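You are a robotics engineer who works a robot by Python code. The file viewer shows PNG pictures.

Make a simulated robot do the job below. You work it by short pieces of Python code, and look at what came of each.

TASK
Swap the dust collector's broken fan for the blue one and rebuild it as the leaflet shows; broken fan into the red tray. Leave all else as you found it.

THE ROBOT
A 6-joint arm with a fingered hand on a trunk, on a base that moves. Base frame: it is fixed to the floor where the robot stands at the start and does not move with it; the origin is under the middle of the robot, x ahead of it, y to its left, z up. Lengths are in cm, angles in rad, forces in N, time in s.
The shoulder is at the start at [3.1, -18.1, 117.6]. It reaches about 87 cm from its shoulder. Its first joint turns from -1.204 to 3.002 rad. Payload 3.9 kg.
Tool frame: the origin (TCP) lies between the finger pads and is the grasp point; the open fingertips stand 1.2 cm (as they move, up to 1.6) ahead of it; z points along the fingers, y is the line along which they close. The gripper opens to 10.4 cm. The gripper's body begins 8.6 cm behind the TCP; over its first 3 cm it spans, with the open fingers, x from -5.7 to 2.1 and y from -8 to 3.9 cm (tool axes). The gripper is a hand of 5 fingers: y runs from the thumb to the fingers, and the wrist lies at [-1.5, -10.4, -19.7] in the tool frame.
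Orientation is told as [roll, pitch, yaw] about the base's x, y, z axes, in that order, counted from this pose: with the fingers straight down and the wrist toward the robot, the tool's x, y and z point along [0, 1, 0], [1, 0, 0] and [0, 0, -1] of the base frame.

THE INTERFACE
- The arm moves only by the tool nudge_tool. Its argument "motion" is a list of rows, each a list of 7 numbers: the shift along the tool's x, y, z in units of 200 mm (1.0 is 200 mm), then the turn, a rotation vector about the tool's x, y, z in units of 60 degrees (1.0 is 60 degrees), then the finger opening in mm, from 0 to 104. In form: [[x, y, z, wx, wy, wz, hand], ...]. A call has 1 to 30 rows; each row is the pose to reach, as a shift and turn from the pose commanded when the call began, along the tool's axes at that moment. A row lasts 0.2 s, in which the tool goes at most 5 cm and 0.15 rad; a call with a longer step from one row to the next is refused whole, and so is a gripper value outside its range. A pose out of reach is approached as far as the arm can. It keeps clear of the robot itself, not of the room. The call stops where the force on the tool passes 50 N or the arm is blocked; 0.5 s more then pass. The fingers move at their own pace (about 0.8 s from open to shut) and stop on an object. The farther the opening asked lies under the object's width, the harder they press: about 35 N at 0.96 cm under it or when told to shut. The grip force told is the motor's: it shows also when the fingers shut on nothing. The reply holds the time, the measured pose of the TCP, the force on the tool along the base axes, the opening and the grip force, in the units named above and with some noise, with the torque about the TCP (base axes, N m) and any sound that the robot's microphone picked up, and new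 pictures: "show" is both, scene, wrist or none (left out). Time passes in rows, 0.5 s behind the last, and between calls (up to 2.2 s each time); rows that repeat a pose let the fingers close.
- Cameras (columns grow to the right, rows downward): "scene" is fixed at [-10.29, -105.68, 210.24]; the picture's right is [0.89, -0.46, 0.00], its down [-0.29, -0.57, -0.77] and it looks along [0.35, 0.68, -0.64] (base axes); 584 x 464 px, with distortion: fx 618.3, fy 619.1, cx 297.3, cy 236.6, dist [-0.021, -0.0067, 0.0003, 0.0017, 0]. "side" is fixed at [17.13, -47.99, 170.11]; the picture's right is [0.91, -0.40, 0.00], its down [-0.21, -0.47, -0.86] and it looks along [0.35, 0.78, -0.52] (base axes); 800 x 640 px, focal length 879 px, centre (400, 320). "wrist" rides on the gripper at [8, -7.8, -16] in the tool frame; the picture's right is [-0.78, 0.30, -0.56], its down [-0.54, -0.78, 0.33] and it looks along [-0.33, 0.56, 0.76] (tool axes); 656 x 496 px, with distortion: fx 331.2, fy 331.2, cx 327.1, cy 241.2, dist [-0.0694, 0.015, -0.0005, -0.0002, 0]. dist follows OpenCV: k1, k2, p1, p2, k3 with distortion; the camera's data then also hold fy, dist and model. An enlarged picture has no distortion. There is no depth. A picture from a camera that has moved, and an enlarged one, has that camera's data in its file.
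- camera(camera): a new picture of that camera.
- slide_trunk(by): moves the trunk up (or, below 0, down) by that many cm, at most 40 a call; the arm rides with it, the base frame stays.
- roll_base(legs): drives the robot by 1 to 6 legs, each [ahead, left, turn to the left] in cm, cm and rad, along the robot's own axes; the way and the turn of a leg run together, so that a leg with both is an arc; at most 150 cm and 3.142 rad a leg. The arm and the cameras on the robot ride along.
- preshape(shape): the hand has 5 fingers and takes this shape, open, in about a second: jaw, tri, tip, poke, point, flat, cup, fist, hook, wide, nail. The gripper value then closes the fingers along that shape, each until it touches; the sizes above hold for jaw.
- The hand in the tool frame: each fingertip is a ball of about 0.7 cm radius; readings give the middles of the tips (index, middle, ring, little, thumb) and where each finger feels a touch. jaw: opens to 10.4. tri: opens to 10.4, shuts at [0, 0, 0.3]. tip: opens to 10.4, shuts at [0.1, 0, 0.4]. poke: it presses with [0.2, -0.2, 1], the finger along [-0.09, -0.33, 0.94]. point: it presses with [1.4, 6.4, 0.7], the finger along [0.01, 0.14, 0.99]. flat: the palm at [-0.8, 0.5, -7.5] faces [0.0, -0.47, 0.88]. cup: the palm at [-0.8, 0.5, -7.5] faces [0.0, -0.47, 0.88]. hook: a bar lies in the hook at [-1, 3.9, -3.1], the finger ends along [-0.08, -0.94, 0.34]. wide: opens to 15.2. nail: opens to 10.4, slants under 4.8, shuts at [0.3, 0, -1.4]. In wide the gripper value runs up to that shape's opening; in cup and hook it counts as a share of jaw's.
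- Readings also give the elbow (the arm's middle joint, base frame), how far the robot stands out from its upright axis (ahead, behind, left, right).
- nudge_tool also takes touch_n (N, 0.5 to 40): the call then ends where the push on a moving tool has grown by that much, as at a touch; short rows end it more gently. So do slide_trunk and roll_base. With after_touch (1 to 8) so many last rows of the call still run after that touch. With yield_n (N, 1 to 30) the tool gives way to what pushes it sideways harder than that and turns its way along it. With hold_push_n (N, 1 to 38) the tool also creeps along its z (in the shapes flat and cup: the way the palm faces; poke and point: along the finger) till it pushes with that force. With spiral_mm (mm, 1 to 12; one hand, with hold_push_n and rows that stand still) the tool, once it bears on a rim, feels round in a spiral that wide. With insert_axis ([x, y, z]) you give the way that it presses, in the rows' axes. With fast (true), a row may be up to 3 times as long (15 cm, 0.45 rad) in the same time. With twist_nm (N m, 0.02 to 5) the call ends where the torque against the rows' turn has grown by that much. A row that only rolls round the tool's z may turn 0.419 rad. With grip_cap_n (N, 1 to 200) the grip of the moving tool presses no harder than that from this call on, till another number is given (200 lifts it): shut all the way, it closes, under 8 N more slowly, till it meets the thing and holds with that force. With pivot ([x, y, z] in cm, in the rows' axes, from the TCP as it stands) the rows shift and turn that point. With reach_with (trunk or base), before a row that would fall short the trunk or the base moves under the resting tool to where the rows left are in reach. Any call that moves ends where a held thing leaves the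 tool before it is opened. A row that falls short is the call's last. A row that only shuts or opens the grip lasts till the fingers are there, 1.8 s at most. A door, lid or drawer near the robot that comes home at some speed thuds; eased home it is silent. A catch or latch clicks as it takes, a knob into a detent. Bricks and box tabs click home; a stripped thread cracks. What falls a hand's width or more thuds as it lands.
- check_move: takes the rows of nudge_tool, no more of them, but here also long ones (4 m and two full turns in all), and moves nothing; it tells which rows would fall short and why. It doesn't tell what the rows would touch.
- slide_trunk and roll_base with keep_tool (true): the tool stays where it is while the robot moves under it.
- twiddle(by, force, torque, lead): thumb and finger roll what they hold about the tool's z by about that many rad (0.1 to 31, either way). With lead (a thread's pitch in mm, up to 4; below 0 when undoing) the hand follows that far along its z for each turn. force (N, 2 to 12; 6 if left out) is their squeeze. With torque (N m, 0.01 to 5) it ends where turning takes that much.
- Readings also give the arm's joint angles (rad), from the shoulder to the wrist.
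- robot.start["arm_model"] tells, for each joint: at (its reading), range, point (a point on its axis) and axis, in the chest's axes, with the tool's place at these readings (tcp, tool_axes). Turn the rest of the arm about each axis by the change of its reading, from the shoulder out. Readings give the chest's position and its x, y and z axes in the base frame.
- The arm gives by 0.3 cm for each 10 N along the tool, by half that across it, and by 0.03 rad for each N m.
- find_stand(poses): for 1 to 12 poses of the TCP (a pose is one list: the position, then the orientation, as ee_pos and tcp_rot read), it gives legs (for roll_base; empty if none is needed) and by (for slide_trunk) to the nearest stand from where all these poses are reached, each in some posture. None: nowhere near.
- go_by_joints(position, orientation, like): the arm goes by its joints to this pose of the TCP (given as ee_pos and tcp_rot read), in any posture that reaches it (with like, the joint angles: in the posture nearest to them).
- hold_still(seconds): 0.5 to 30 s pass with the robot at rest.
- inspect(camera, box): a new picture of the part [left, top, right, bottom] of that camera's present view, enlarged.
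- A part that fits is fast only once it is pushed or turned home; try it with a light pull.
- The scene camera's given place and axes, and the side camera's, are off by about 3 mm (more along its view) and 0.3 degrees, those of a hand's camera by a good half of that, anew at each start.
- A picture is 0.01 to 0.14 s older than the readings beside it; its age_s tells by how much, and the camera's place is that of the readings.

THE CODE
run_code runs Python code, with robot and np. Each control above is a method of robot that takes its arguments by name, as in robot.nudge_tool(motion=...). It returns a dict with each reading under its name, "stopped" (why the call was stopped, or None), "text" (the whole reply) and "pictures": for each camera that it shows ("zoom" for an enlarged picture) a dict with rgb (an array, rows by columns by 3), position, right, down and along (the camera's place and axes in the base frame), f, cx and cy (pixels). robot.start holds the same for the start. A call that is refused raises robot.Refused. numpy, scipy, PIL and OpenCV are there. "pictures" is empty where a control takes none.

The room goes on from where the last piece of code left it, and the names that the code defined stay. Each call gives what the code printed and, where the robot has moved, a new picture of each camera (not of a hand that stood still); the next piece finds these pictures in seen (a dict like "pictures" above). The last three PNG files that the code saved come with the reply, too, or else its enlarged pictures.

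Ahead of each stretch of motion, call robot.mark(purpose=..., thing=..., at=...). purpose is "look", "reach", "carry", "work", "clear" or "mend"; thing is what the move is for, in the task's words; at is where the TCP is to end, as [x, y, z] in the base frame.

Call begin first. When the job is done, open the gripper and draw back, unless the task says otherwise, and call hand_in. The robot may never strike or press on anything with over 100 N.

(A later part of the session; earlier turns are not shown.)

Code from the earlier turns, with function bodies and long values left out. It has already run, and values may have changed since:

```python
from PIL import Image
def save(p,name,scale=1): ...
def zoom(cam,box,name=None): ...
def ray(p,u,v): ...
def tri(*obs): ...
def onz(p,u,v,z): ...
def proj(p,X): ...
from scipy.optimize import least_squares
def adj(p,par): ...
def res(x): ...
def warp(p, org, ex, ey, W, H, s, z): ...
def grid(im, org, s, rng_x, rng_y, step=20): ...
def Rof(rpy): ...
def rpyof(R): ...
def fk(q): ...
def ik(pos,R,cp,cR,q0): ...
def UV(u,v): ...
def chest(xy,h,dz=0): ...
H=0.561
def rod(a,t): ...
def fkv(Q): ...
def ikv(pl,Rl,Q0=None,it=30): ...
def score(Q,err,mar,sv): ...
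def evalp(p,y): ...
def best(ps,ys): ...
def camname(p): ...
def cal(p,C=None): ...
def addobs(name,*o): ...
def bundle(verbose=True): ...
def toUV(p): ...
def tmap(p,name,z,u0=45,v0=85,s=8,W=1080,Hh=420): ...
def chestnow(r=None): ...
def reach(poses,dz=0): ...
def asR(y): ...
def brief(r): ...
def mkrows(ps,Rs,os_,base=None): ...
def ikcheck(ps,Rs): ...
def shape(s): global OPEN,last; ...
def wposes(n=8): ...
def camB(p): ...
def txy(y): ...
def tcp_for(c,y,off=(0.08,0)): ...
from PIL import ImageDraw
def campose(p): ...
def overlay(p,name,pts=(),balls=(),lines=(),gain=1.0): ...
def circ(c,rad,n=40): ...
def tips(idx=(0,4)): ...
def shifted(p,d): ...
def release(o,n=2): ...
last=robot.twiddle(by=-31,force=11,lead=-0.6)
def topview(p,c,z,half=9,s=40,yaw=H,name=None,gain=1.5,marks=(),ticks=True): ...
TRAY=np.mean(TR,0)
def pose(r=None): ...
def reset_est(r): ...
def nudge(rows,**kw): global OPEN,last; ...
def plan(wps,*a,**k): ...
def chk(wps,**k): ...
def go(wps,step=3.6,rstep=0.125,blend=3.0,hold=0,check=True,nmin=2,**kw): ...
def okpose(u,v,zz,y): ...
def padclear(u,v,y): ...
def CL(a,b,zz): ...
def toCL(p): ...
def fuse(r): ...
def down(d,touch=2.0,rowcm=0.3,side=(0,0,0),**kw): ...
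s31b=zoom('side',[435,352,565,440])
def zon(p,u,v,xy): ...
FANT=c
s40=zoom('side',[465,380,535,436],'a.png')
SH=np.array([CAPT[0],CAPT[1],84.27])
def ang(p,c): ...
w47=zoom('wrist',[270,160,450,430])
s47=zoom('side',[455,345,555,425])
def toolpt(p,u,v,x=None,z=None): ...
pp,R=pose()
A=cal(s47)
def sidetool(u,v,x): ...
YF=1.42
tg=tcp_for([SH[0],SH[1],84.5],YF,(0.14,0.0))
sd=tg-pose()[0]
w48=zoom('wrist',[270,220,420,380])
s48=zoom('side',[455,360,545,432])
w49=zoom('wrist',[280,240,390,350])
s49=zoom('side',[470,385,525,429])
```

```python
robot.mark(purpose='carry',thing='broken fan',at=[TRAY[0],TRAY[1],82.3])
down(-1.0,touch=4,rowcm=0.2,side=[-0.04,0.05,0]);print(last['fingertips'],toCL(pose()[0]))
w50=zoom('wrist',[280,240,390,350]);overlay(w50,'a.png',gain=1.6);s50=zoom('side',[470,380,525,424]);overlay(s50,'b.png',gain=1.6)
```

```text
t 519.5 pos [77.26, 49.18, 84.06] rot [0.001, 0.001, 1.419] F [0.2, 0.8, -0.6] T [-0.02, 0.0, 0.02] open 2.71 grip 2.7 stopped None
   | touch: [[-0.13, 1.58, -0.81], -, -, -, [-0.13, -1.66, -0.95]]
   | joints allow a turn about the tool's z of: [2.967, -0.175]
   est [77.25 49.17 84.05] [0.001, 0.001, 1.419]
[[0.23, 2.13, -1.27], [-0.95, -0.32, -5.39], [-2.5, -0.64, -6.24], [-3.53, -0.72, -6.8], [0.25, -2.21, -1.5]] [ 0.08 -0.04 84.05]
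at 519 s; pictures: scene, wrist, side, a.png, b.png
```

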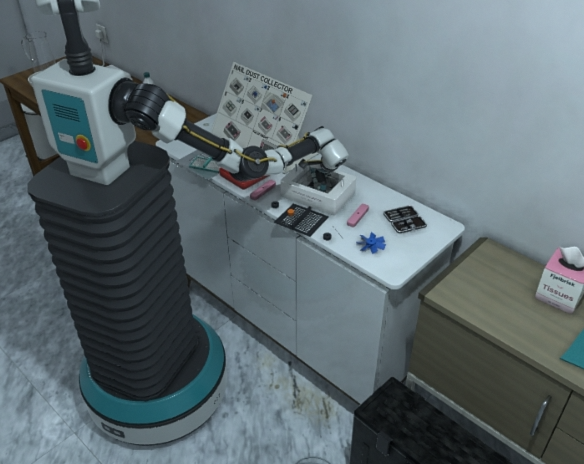

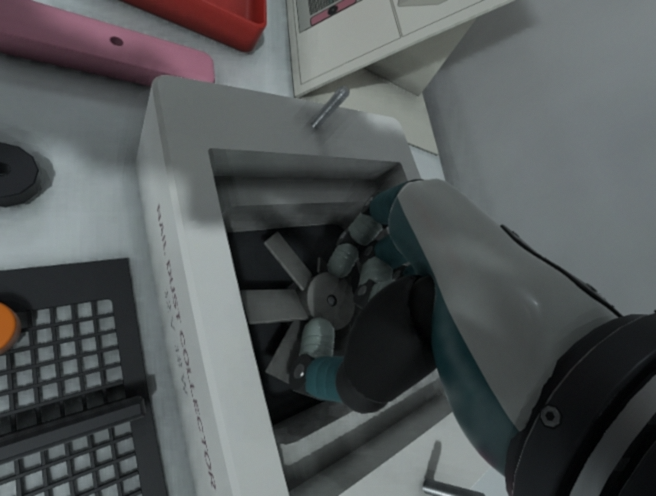

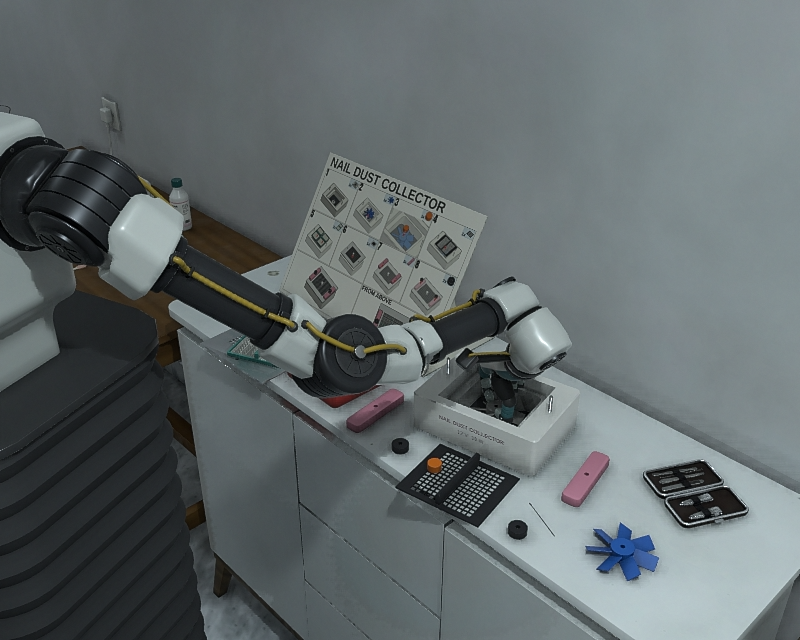

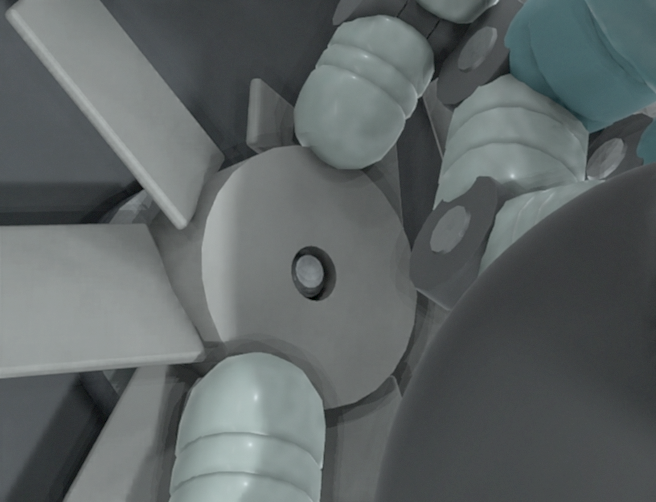

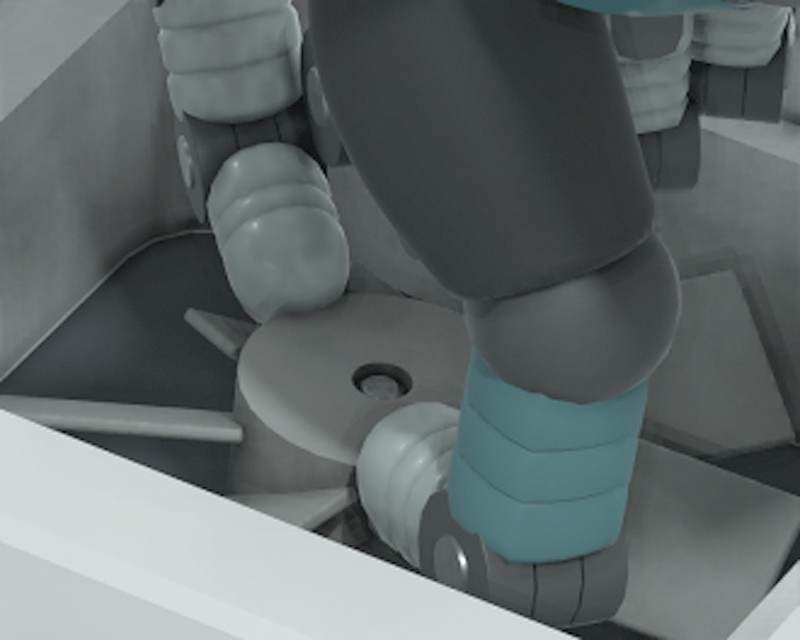

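```python
down(-1.8,touch=4,rowcm=0.3)
assert not last['stopped']
p0=pose()[0]
go([(p0+[0,0,4.6],None,None)],step=1.0)
print(last['fingertips'])
w51=zoom('wrist',[220,200,420,400]);overlay(w51,'a.png',gain=1.6);s51=zoom('side',[445,345,555,433]);overlay(s51,'b.png',gain=1.4)
```

```text
t 521.1 pos [77.22, 49.0, 85.81] rot [0.001, 0.001, 1.417] F [0.3, -0.1, -0.5] T [-0.03, -0.02, 0.02] open 2.67 grip 2.8 stopped None
   | touch: [[-0.22, 1.46, -0.8], -, -, -, [-0.1, -1.54, -0.83]]
   | joints allow a turn about the tool's z of: [3.142, -0.175]
   est [77.23 49.05 85.82] [0.001, 0.001, 1.418]
t 522.6 pos [77.33, 48.96, 90.37] rot [0.001, 0.001, 1.417] F [0.4, 0.0, 0.3] T [0.04, 0.01, 0.01] open 2.67 grip 3.1 stopped None
   | touch: [[-0.2, 1.54, -0.7], -, -, -, [-0.11, -1.62, -0.94]]
   | joints allow a turn about the tool's z of: [3.316, -0.349]
   est [77.3  48.99 90.39] [0.001, 0.001, 1.417]
[[0.2, 1.97, -1.28], [-0.94, -0.39, -5.34], [-2.48, -0.52, -6.1], [-3.72, -0.68, -6.67], [0.25, -2.21, -1.5]]
at 523 s; pictures: scene, wrist, side, a.png, b.png
```

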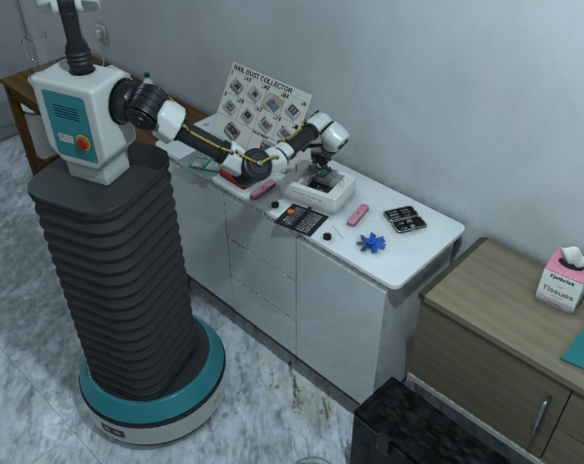

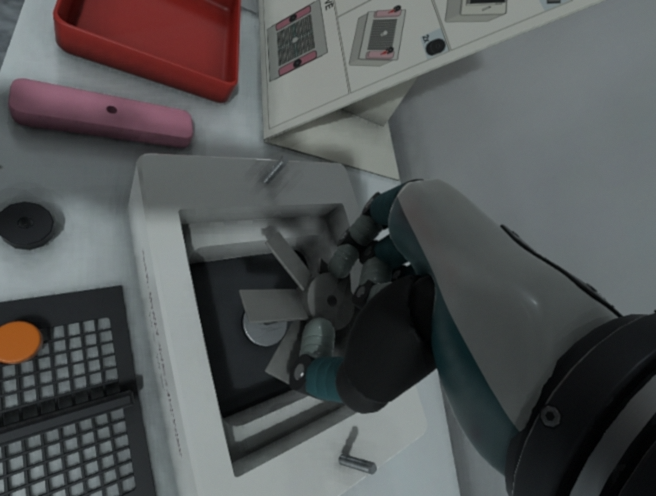

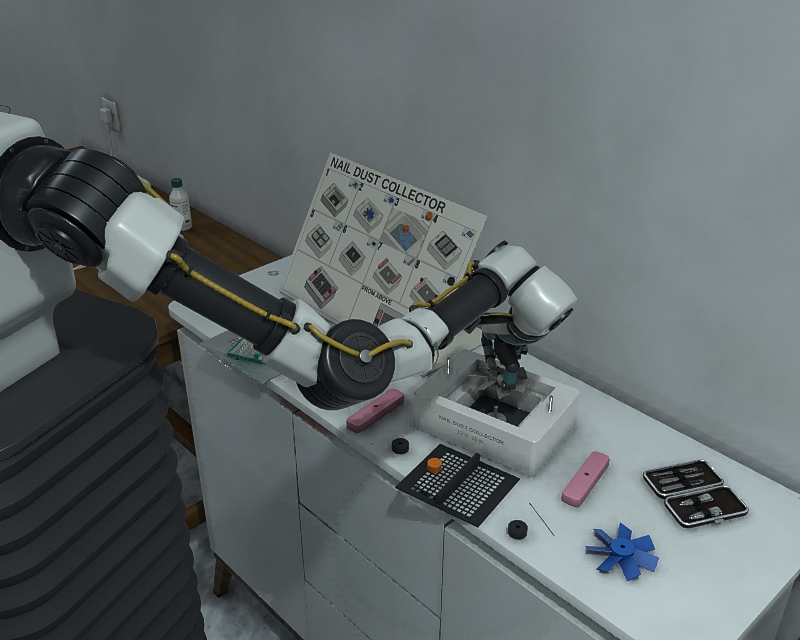

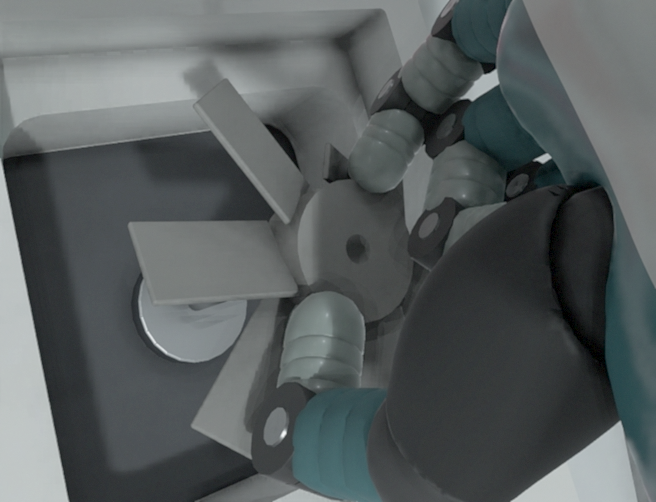

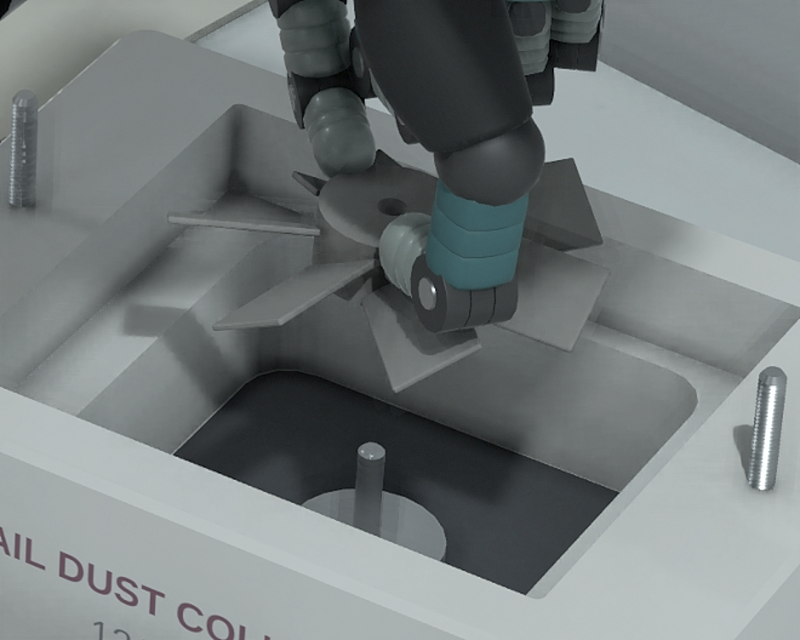

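```python
robot.mark(purpose='carry',thing='broken fan',at=[TRAY[0],TRAY[1],81.8])
p0=pose()[0];tg=np.array([TRAY[0]-0.2,TRAY[1]-0.1,83.2])
go([(p0+[-0.3,0.3,2.8],None,None),([*UV(12.5,20),93.0],1.3,None),([tg[0],tg[1],90],1.15,None),(tg,1.15,None)],step=2.4,rstep=0.1,blend=3)
print(toUV(pose()[0]),toUV(TRAY))
assert not last['stopped']
down(2.2,touch=2.0,rowcm=0.25)
w52=zoom('wrist',[150,150,480,450],'a.png');s52=zoom('side',[280,300,420,412],'b.png')
```

```text
t 527.1 pos [58.93, 72.35, 83.21] rot [0.0, 0.002, 1.151] F [-0.1, 0.0, -0.2] T [-0.02, 0.0, 0.04] open 2.68 grip 3.2 stopped None
   | touch: [[-0.24, 1.61, -0.62], -, -, -, [-0.11, -1.66, -0.8]]
   | joints allow a turn about the tool's z of: [0.349, -2.269]
   est [58.95 72.33 83.21] [-0.0, 0.001, 1.151]
[ 8.72 34.88] [ 9.03 34.69]
t 529.1 pos [58.84, 72.15, 81.78] rot [0.001, 0.002, 1.151] F [0.4, -0.2, -0.5] T [0.01, 0.03, 0.02] open 2.63 grip 3.5 stopped stopped in row 7: the force on the tool changed by as much as was asked; the commanded pose now lies on the row's line, as far along as the tool got
   | touch: [[-0.21, 1.53, -0.72], -, -, -, [-0.16, -1.55, -0.86]]
   | joints allow a turn about the tool's z of: [0.349, -1.92]
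   | stopped in row 7: the force on the tool changed by as much as was asked; the commanded pose now lies on the row's line, as far along as the tool got
   est [58.87 72.2  81.78] [0.001, 0.002, 1.151]
at 529 s; pictures: scene, wrist, side, a.png, b.png
```

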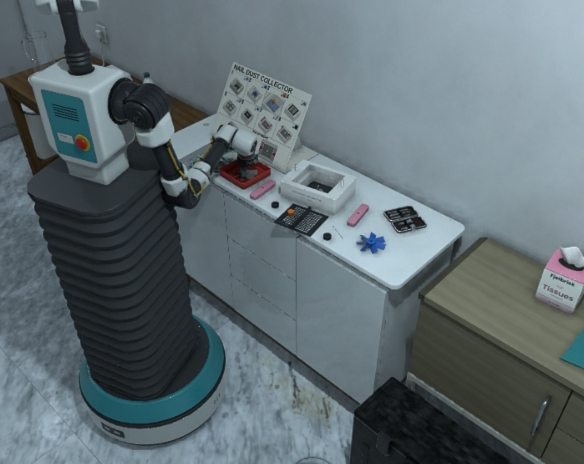

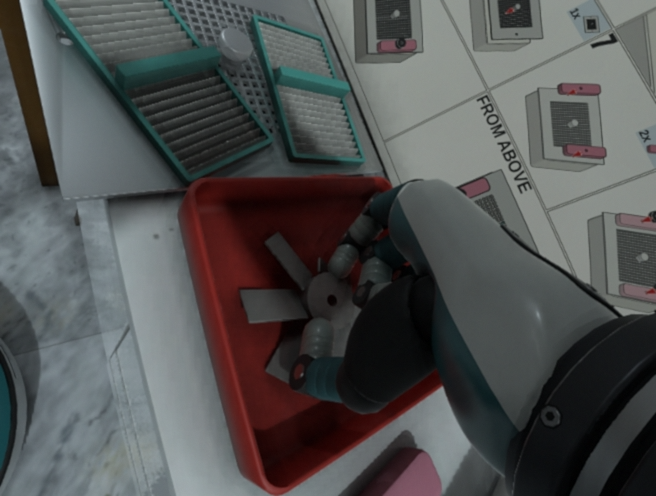

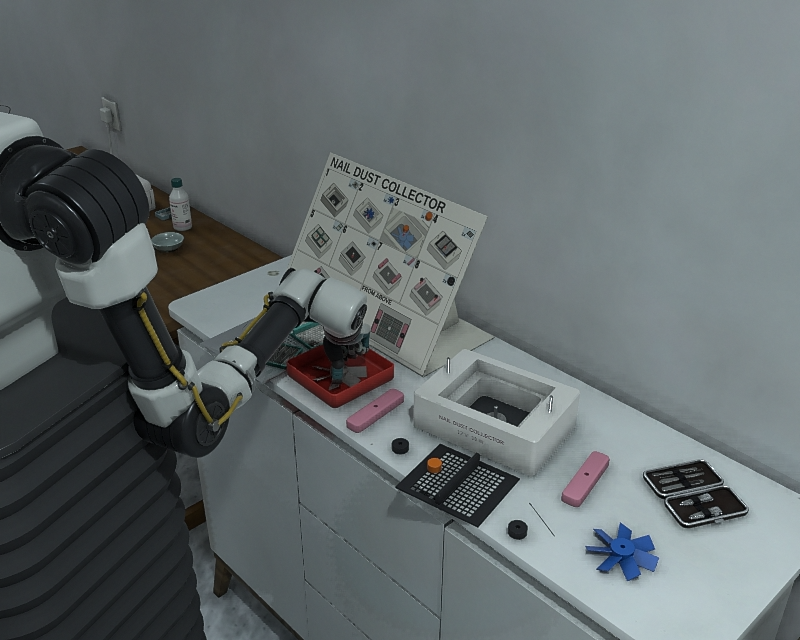

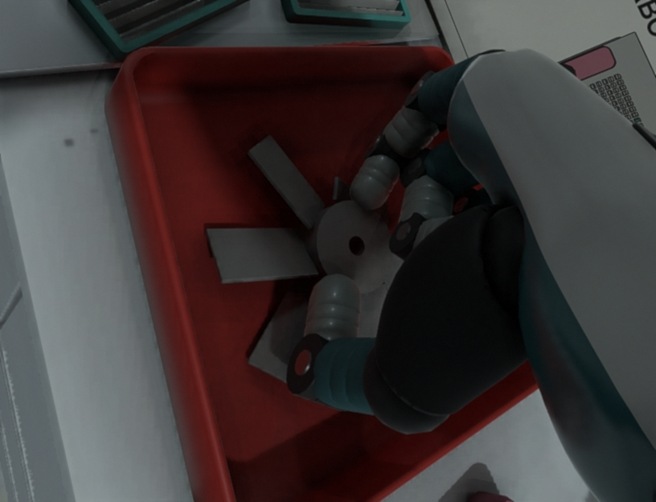

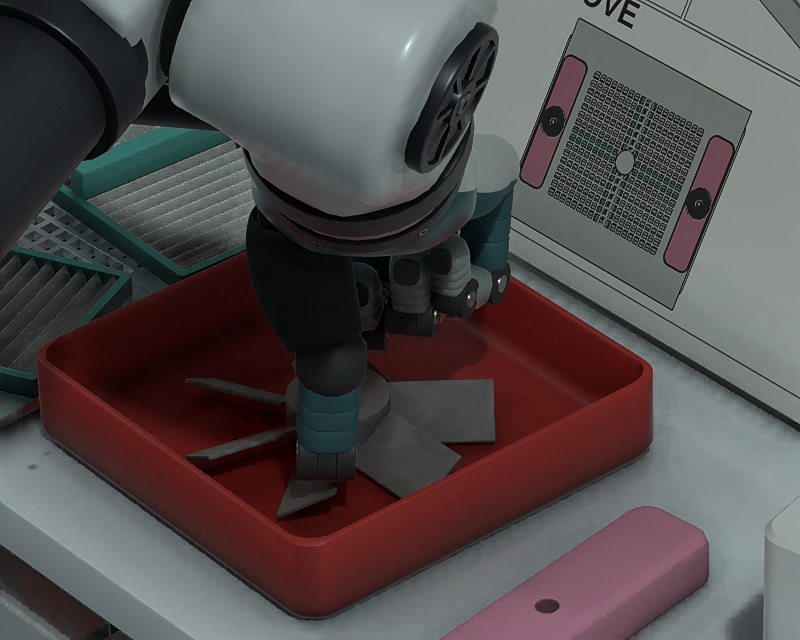

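```python
robot.mark(purpose='clear',thing='broken fan',at=[TRAY[0],TRAY[1],88])
p0,Rc=pose();nudge(mkrows([p0+[0,0,0.08],p0+[0,0,0.15]],[Rc]*2,[42,42]));print(last['fingertips'])
w53=zoom('wrist',[150,150,480,450],'c.png')
YN=-0.12
tg=tcp_for([FANT[0],FANT[1],83.0],YN,(0.15,0.0))
robot.mark(purpose='reach',thing='blue fan',at=[tg[0],tg[1],81.6])
p0=pose()[0]
go([([p0[0],p0[1],89],None,None),([*UV(13,20),93],0.7,None),([*UV(17,-2),93.2],-0.1,None),([*UV(13,-18),88.5],-0.25,None),([tg[0],tg[1],86],YN,None),(tg,YN,42)],step=4.2,blend=3,hold=1)
print(pose()[0]-tg,last['fingertips'])
w54=zoom('wrist',[220,200,420,400]);overlay(w54,'a.png',gain=1.3,pts=[FANT],lines=[circ(FANT,1.6)]);s54=zoom('side',[575,490,675,590]);overlay(s54,'b.png',pts=[FANT],balls=tips())
```

```text
t 530.6 pos [58.88, 72.11, 81.95] rot [0.001, 0.002, 1.151] F [-0.5, 0.2, -0.2] T [0.01, 0.02, -0.01] open 4.29 grip 0.1 stopped None
   | joints allow a turn about the tool's z of: [0.349, -1.92]
   est [58.88 72.14 81.94] [0.001, 0.002, 1.151]
[[0.15, 2.79, -1.4], [-0.85, -0.42, -4.71], [-2.51, -0.69, -5.59], [-3.61, -0.82, -6.22], [0.15, -2.93, -1.5]]
t 535.9 pos [79.32, 17.5, 83.01] rot [0.0, -0.007, -0.121] F [-0.1, 0.0, -0.2] T [0.0, 0.02, -0.02] open 4.29 grip 0.0 stopped None
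   | joints allow a turn about the tool's z of: [1.222, 0.0]
   est [79.32 17.5  83.01] [-0.0, -0.006, -0.121]
[0.08 0.01 0.01] [[0.15, 2.79, -1.4], [-0.85, -0.42, -4.71], [-2.51, -0.69, -5.59], [-3.61, -0.82, -6.22], [0.15, -2.93, -1.5]]
at 536 s; pictures: scene, wrist, side, c.png, a.png, b.png
```

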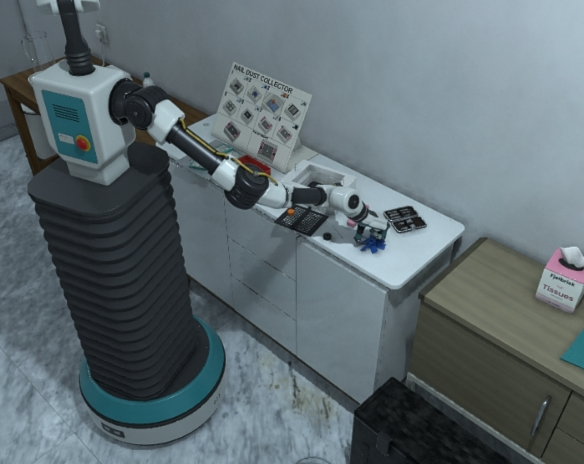

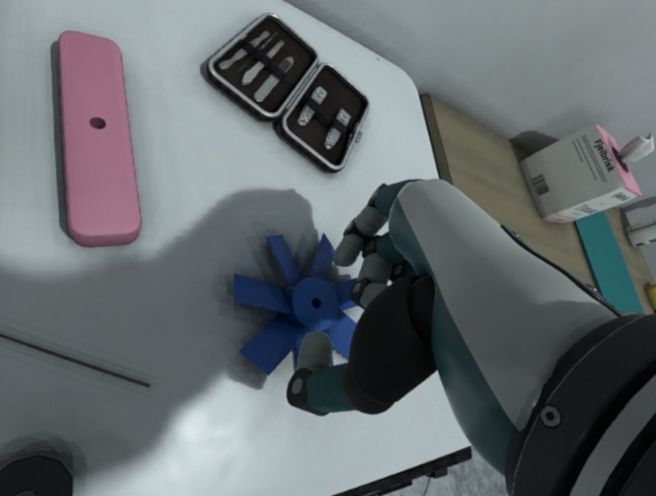

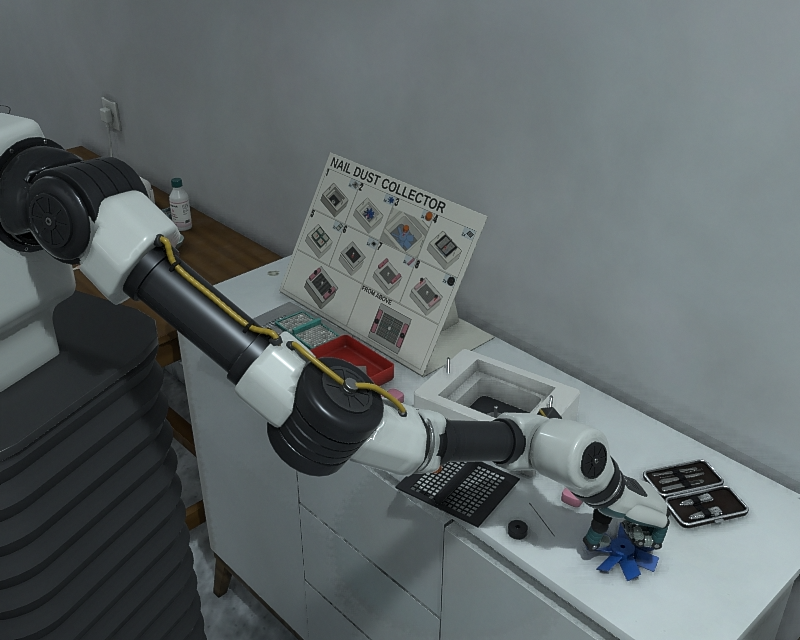

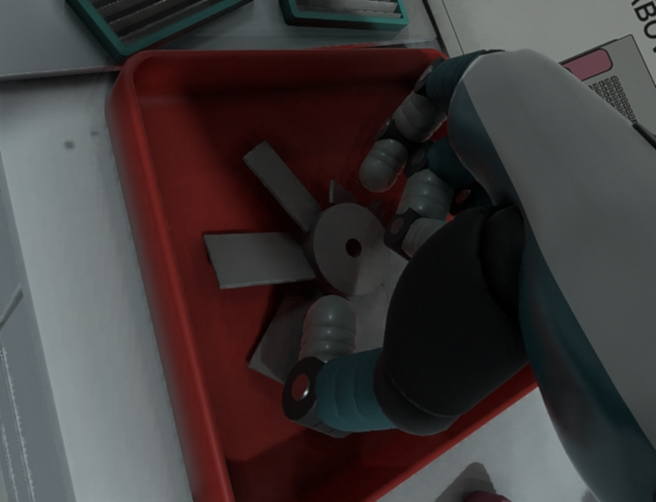

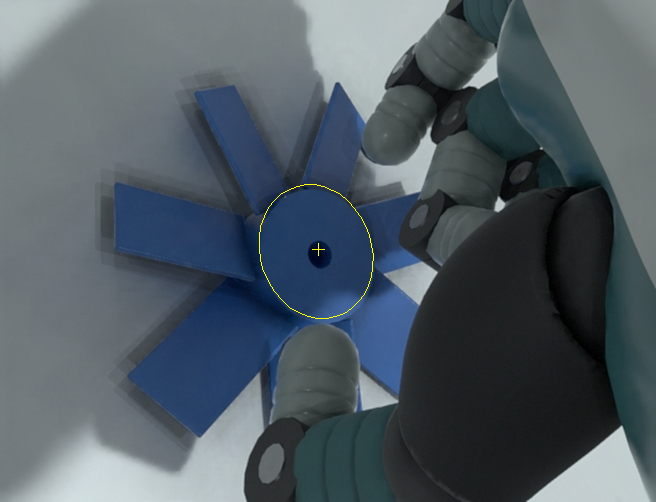

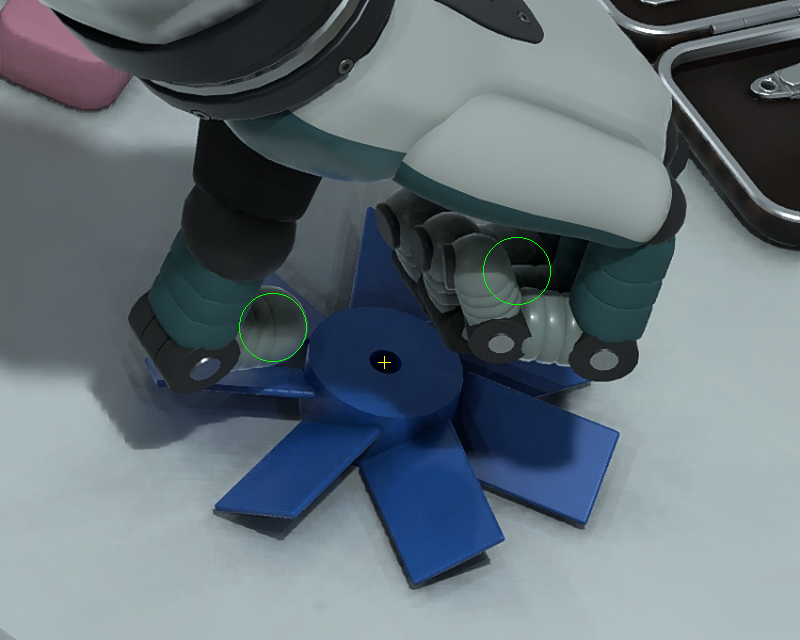

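```python
hp=toolpt(w54,320,254,z=pose()[0][2]-FANT[2]);print(hp,'old fan held at',toolpt(w51,357,248,z=-1.1))
R=pose()[1];sd=R@np.array([hp[0]-0.12,hp[1]+0.05,0]);print(sd)
down(2.0,touch=1.8,rowcm=0.15,side=sd);print(last['fingertips'])
assert last['stopped']
nudge([[0,0,0,0,0,0,0]]*5,grip_cap_n=6,hold_push_n=2.0);print(last['fingertips'])
w55=zoom('wrist',[220,200,420,400]);overlay(w55,'a.png',gain=1.5);s55=zoom('side',[585,510,665,580]);overlay(s55,'b.png',gain=1.3)
print(toolpt(w55,357,248,z=-1.1))
```

```text
[0.17 0.07 0.38] old fan held at [ 0.08 -0.04 -1.1 ]
[0.13 0.04 0.  ]
t 539.1 pos [79.39, 17.56, 81.73] rot [0.0, -0.004, -0.12] F [-0.5, 0.3, 1.7] T [-0.06, 0.03, -0.03] open 4.23 grip 0.1 stopped stopped in row 13: the force on the tool changed by as much as was asked; the commanded pose now lies on the row's line, as far along as the tool got
   | touch: [-, -, -, -, [0.06, -2.3, -0.78]]
   | joints allow a turn about the tool's z of: [1.047, 0.0]
   | stopped in row 13: the force on the tool changed by as much as was asked; the commanded pose now lies on the row's line, as far along as the tool got
   est [79.41 17.55 81.73] [-0.0, -0.005, -0.12]
[[0.15, 2.79, -1.4], [-0.85, -0.42, -4.71], [-2.51, -0.69, -5.59], [-3.61, -0.82, -6.22], [0.17, -2.91, -1.44]]
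t 541.6 pos [79.49, 17.64, 81.71] rot [0.0, -0.003, -0.119] F [-0.6, 0.0, 2.0] T [0.04, 0.0, -0.01] open 2.39 grip 5.8 stopped None
   | mean force: [-0.59, -0.17, 2.68]
   | touch: [[-0.25, 1.46, -0.9], -, -, -, [-0.18, -1.62, -0.72]]
   | joints allow a turn about the tool's z of: [1.047, 0.0]
   est [79.49 17.64 81.71] [0.0, -0.003, -0.119]
[[0.21, 1.9, -1.3], [-0.84, -0.31, -5.81], [-2.49, -0.46, -6.48], [-3.72, -0.54, -7.15], [0.1, -2.06, -1.52]]
[ 0.08 -0.04 -1.1 ]
at 542 s; pictures: scene, wrist, side, a.png, b.png
```

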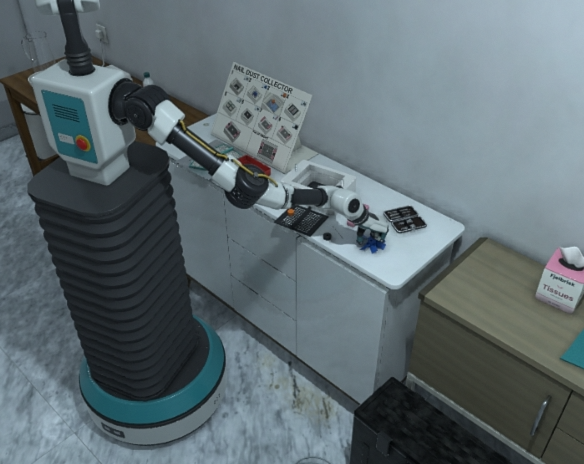

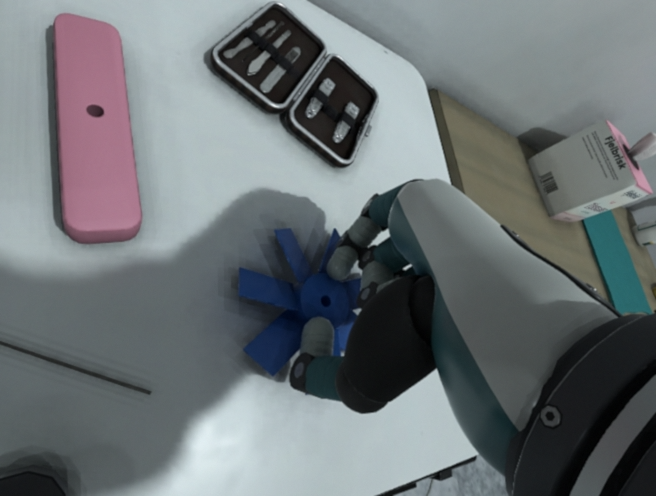

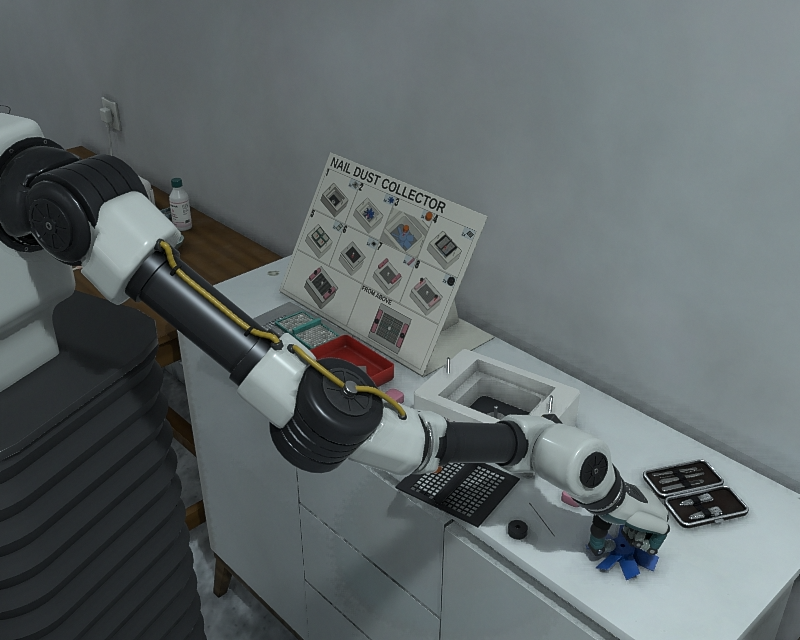

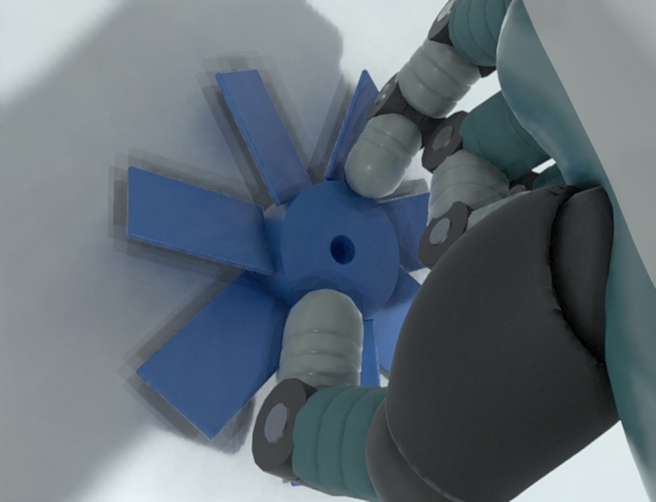

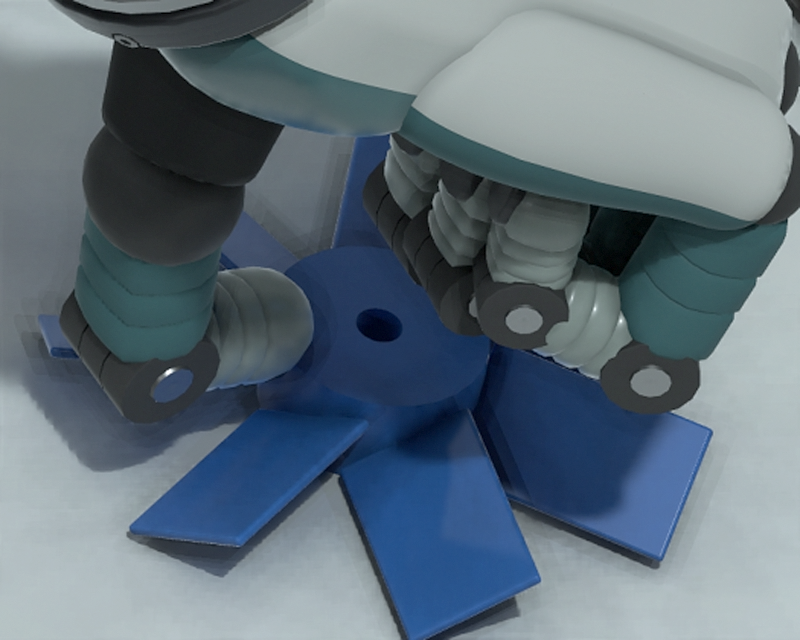

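```python
robot.mark(purpose='carry',thing='blue fan',at=[SH[0],SH[1],83.4])
down(-1.6,touch=5,rowcm=0.4);print(last['fingertips'])
w56=zoom('wrist',[220,200,420,400]);overlay(w56,'a.png',gain=1.5);s56=zoom('side',[580,495,670,580]);overlay(s56,'b.png',gain=1.3)
```

```text
t 542.9 pos [79.33, 17.57, 83.19] rot [0.0, -0.005, -0.119] F [0.6, 0.1, 0.2] T [0.01, 0.0, 0.0] open 2.36 grip 5.2 stopped None
   | touch: [[-0.21, 1.32, -0.74], -, -, -, [-0.01, -1.65, -0.67]]
   | joints allow a turn about the tool's z of: [1.222, 0.0]
   est [79.36 17.58 83.21] [0.0, -0.004, -0.119]
[[0.18, 1.92, -1.42], [-0.91, -0.21, -5.88], [-2.46, -0.34, -6.65], [-3.72, -0.54, -7.15], [0.2, -2.24, -1.35]]
at 543 s; pictures: scene, wrist, side, a.png, b.png
```

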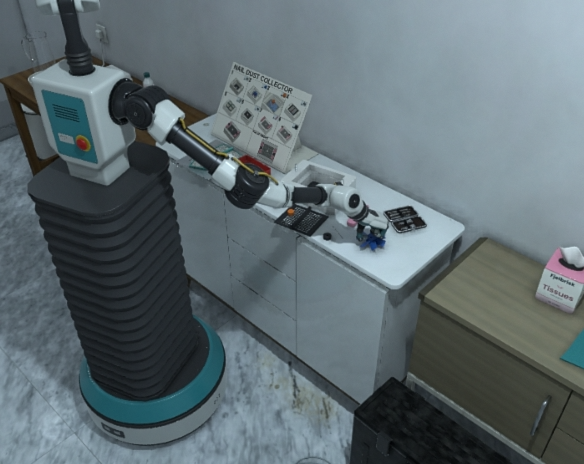

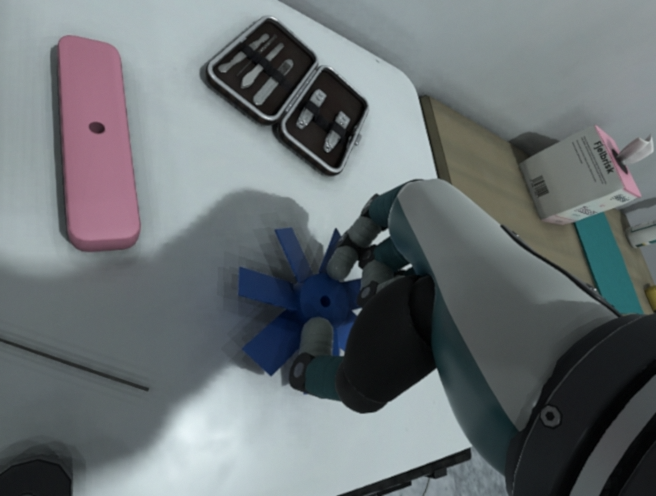

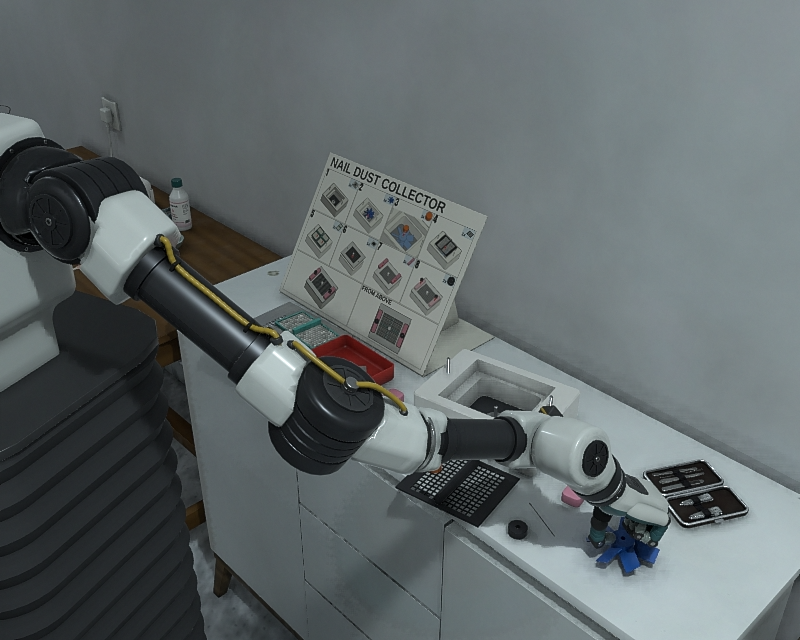

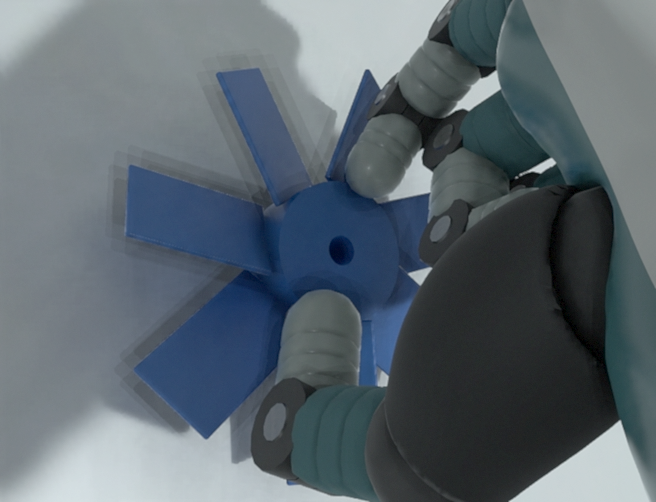

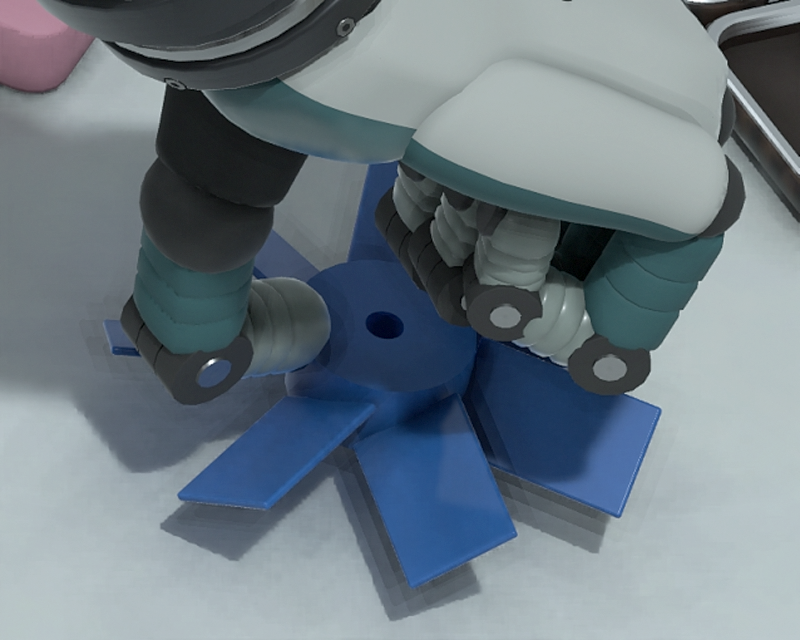

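```python
hp=toolpt(w56,341,250,z=-0.88);print(hp)
YI=-0.27
tg=tcp_for([SH[0],SH[1],86.5],YI,(hp[0],hp[1]))
robot.mark(purpose='carry',thing='blue fan',at=[tg[0],tg[1],83.4])
p0=pose()[0]
go([([*UV(11.5,-22),87.5],-0.2,None),([*UV(16,-13),93.2],-0.3,None),([*UV(18.2,3),93.2],YI,None),([tg[0],tg[1],91.5],YI,None),(tg,YI,None)],step=2.4,blend=2.5,hold=1)
print(pose()[0]-tg,last['fingertips'])
w57=zoom('wrist',[270,245,390,355]);overlay(w57,'a.png',gain=1.6);s57=zoom('side',[465,365,535,421]);overlay(s57,'b.png',gain=1.4);w57f=zoom('wrist',[110,110,450,470]);overlay(w57f,'c.png',gain=1.3)
```

```text
[ 0.33 -0.18 -0.88]
t 547.9 pos [77.43, 48.79, 86.48] rot [0.0, 0.001, -0.274] F [0.5, -0.3, 0.8] T [-0.01, 0.02, 0.01] open 2.41 grip 6.4 stopped None
   | touch: [[-0.16, 1.36, -0.73], -, -, -, [0.03, -1.58, -0.7]]
   | joints allow a turn about the tool's z of: [1.396, -1.92]
   est [77.42 48.79 86.48] [0.0, 0.001, -0.273]
[ 0.07  0.03 -0.02] [[0.21, 1.82, -1.45], [-0.91, -0.21, -5.88], [-2.46, -0.34, -6.65], [-3.72, -0.54, -7.15], [0.11, -2.07, -1.39]]
at 548 s; pictures: scene, wrist, side, a.png, b.png, c.png
```

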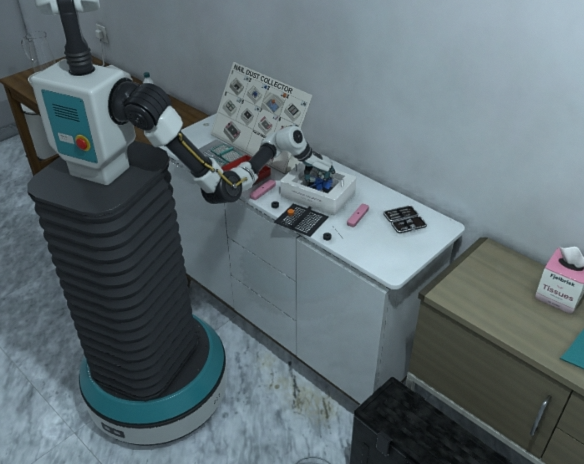

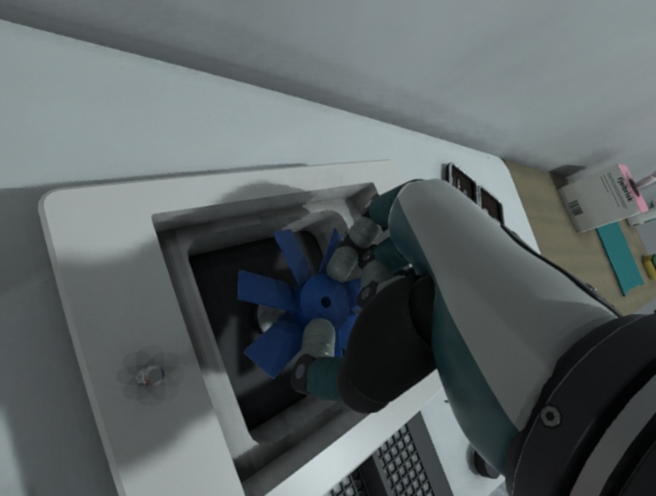

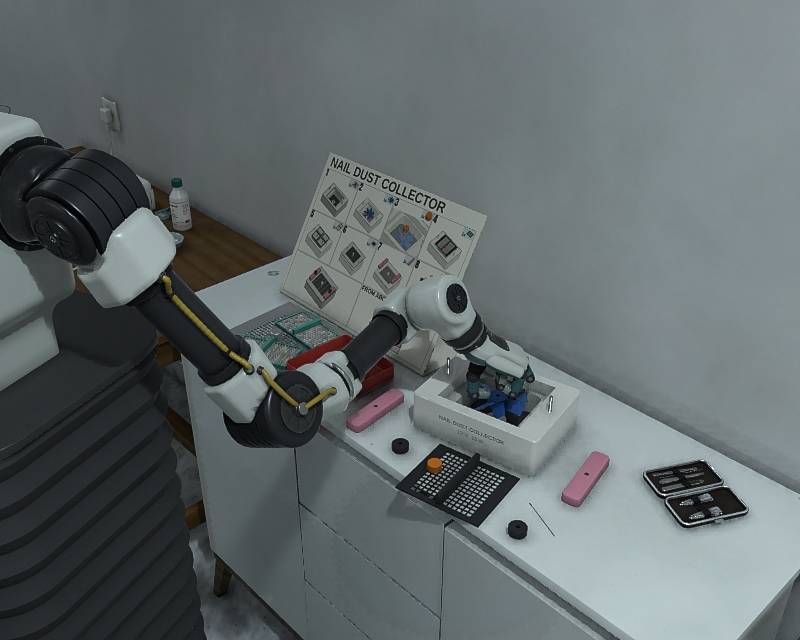

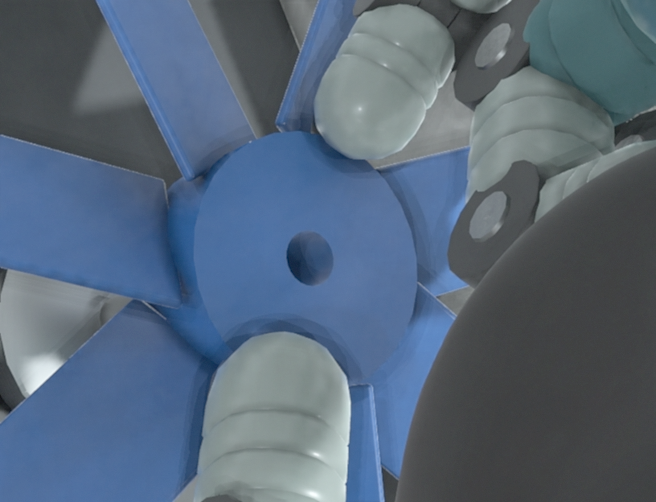

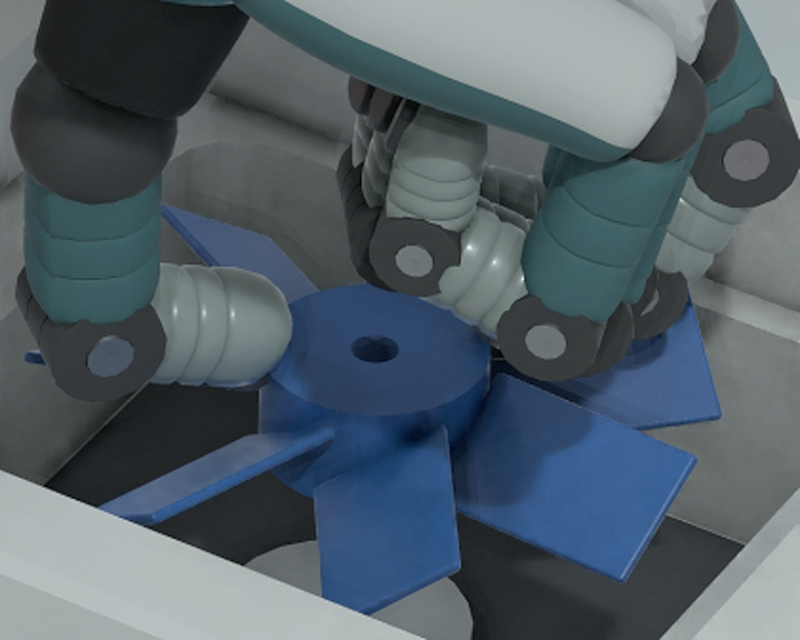

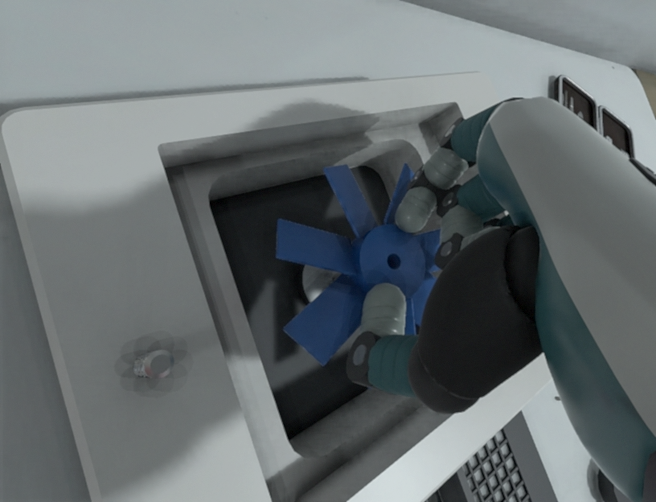

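```python
from scipy.ndimage import map_coordinates,gaussian_filter
def edgepts(p,P0,P1,n=24,rad=7,t0=0.08,t1=0.92,minc=3.0):
    g=gaussian_filter(np.asarray(p['rgb']).astype(float).mean(2),1.0);out=[]
    for t in np.linspace(t0,t1,n):
        Xp=np.array(P0)+(np.array(P1)-P0)*t;u=proj(p,Xp);d=proj(p,Xp+(np.array(P1)-P0)*0.01)-u;d/=np.linalg.norm(d);nn=np.array([-d[1],d[0]])
        if not(rad+4<u[0]<g.shape[1]-rad-4 and rad+4<u[1]<g.shape[0]-rad-4): continue
        s=np.arange(-rad,rad+0.01,0.25);pr=np.mean([map_coordinates(g,[(u[1]+s*nn[1]+k*d[1]),(u[0]+s*nn[0]+k*d[0])],order=1) for k in(-2,0,2)],0)
        gr=np.abs(np.gradient(pr,0.25));i=np.argmax(gr)
        if gr[i]>minc and 1<i<len(s)-2: out.append(u+s[i]*nn)
    return np.array(out).reshape(-1,2)
def linedist(p,P0,P1,q):
    a,b=proj(p,P0),proj(p,P1);d=(b-a)/np.linalg.norm(b-a);return (q-a)@np.array([-d[1],d[0]])
def rect(par,z=88.15):
    cx,cy,yw,A_,B_=par;a,b=txy(yw);c=np.array([cx,cy,z])
    return [c+sa*A_*a+sb*B_*b for sa,sb in((1,1),(1,-1),(-1,-1),(-1,1))]
par=np.array([77.31,49.1,H,7.19,6.15]);A=cal(s31b)
for it in range(2):
    Cn=rect(par);E=[edgepts(A,Cn[i],Cn[(i+1)%4],rad=5,minc=1.5) for i in range(4)]
    f=lambda x:np.concatenate([linedist(A,rect(x)[i],rect(x)[(i+1)%4],E[i]) for i in range(4)])
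    S=least_squares(f,par,loss='soft_l1');par=S.x
HP=par.copy();print(HP.round(3).tolist(),[len(e) for e in E],np.std(S.fun))
print('shaft',onz(cal(s40),355,307,85.07),'studs',onz(A,83,87,91.1),onz(A,716,321,91.1))
def locate(pics,verbose=True):
    # correction (rot, shift) of a hand camera view from the recess rim; pics share one pose
    x=np.zeros(6);Cn=rect(HP)
    for it,rad in enumerate((9,4)):
        E=[[edgepts(adj(cal(p),x),Cn[i],Cn[(i+1)%4],n=40,rad=rad,t0=0.04,t1=0.96) for i in range(4)] for p in pics]
        f=lambda y:np.concatenate([linedist(adj(cal(p),y),Cn[i],Cn[(i+1)%4],e[i])/0.7 for p,e in zip(pics,E) for i in range(4)]+[y[:3]/0.002,y[3:]/0.12])
        S=least_squares(f,x,loss='cauchy');x=S.x
    if verbose: print('corr',(x[:3]*1000).round(1),x[3:],[[len(k) for k in e] for e in E],'med res',np.median(np.abs(S.fun)).round(2))
    return x
xc=locate([w57f]);W=adj(cal(w57),xc)
c,e=tri((cal(s57),375,348),(W,310,259));print('hole',c,e,c-SH)
c0,e=tri((cal(s57),375,348),(cal(w57),310,259));print('hole raw',c0,e)
q=adj(cal(w57f),xc);im=Image.fromarray(np.asarray(w57f['rgb']).astype(np.uint8));d=ImageDraw.Draw(im);Cn=rect(HP)
d.line([tuple(proj(q,k)) for k in Cn+Cn[:1]],fill=(255,255,0));im.save('a.png')
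```

```text
[77.293, 49.108, 0.549, 7.236, 6.22] [24, 24, 24, 24] 0.06329586599539226
shaft [77.29 49.11 85.07] studs [72.43 56.8  91.1 ] [82.02 41.17 91.1 ]
corr [ 0.7  0.7 -2.7] [0.09 0.02 0.03] [[35, 14, 10, 39]] med res 0.19
hole [77.29 48.85 87.5 ] [0.01, 0.01] [ 0.03 -0.26  3.23]
hole raw [77.26 48.84 87.5 ] [0.04, 0.04]
at 548 s; pictures: a.png
```

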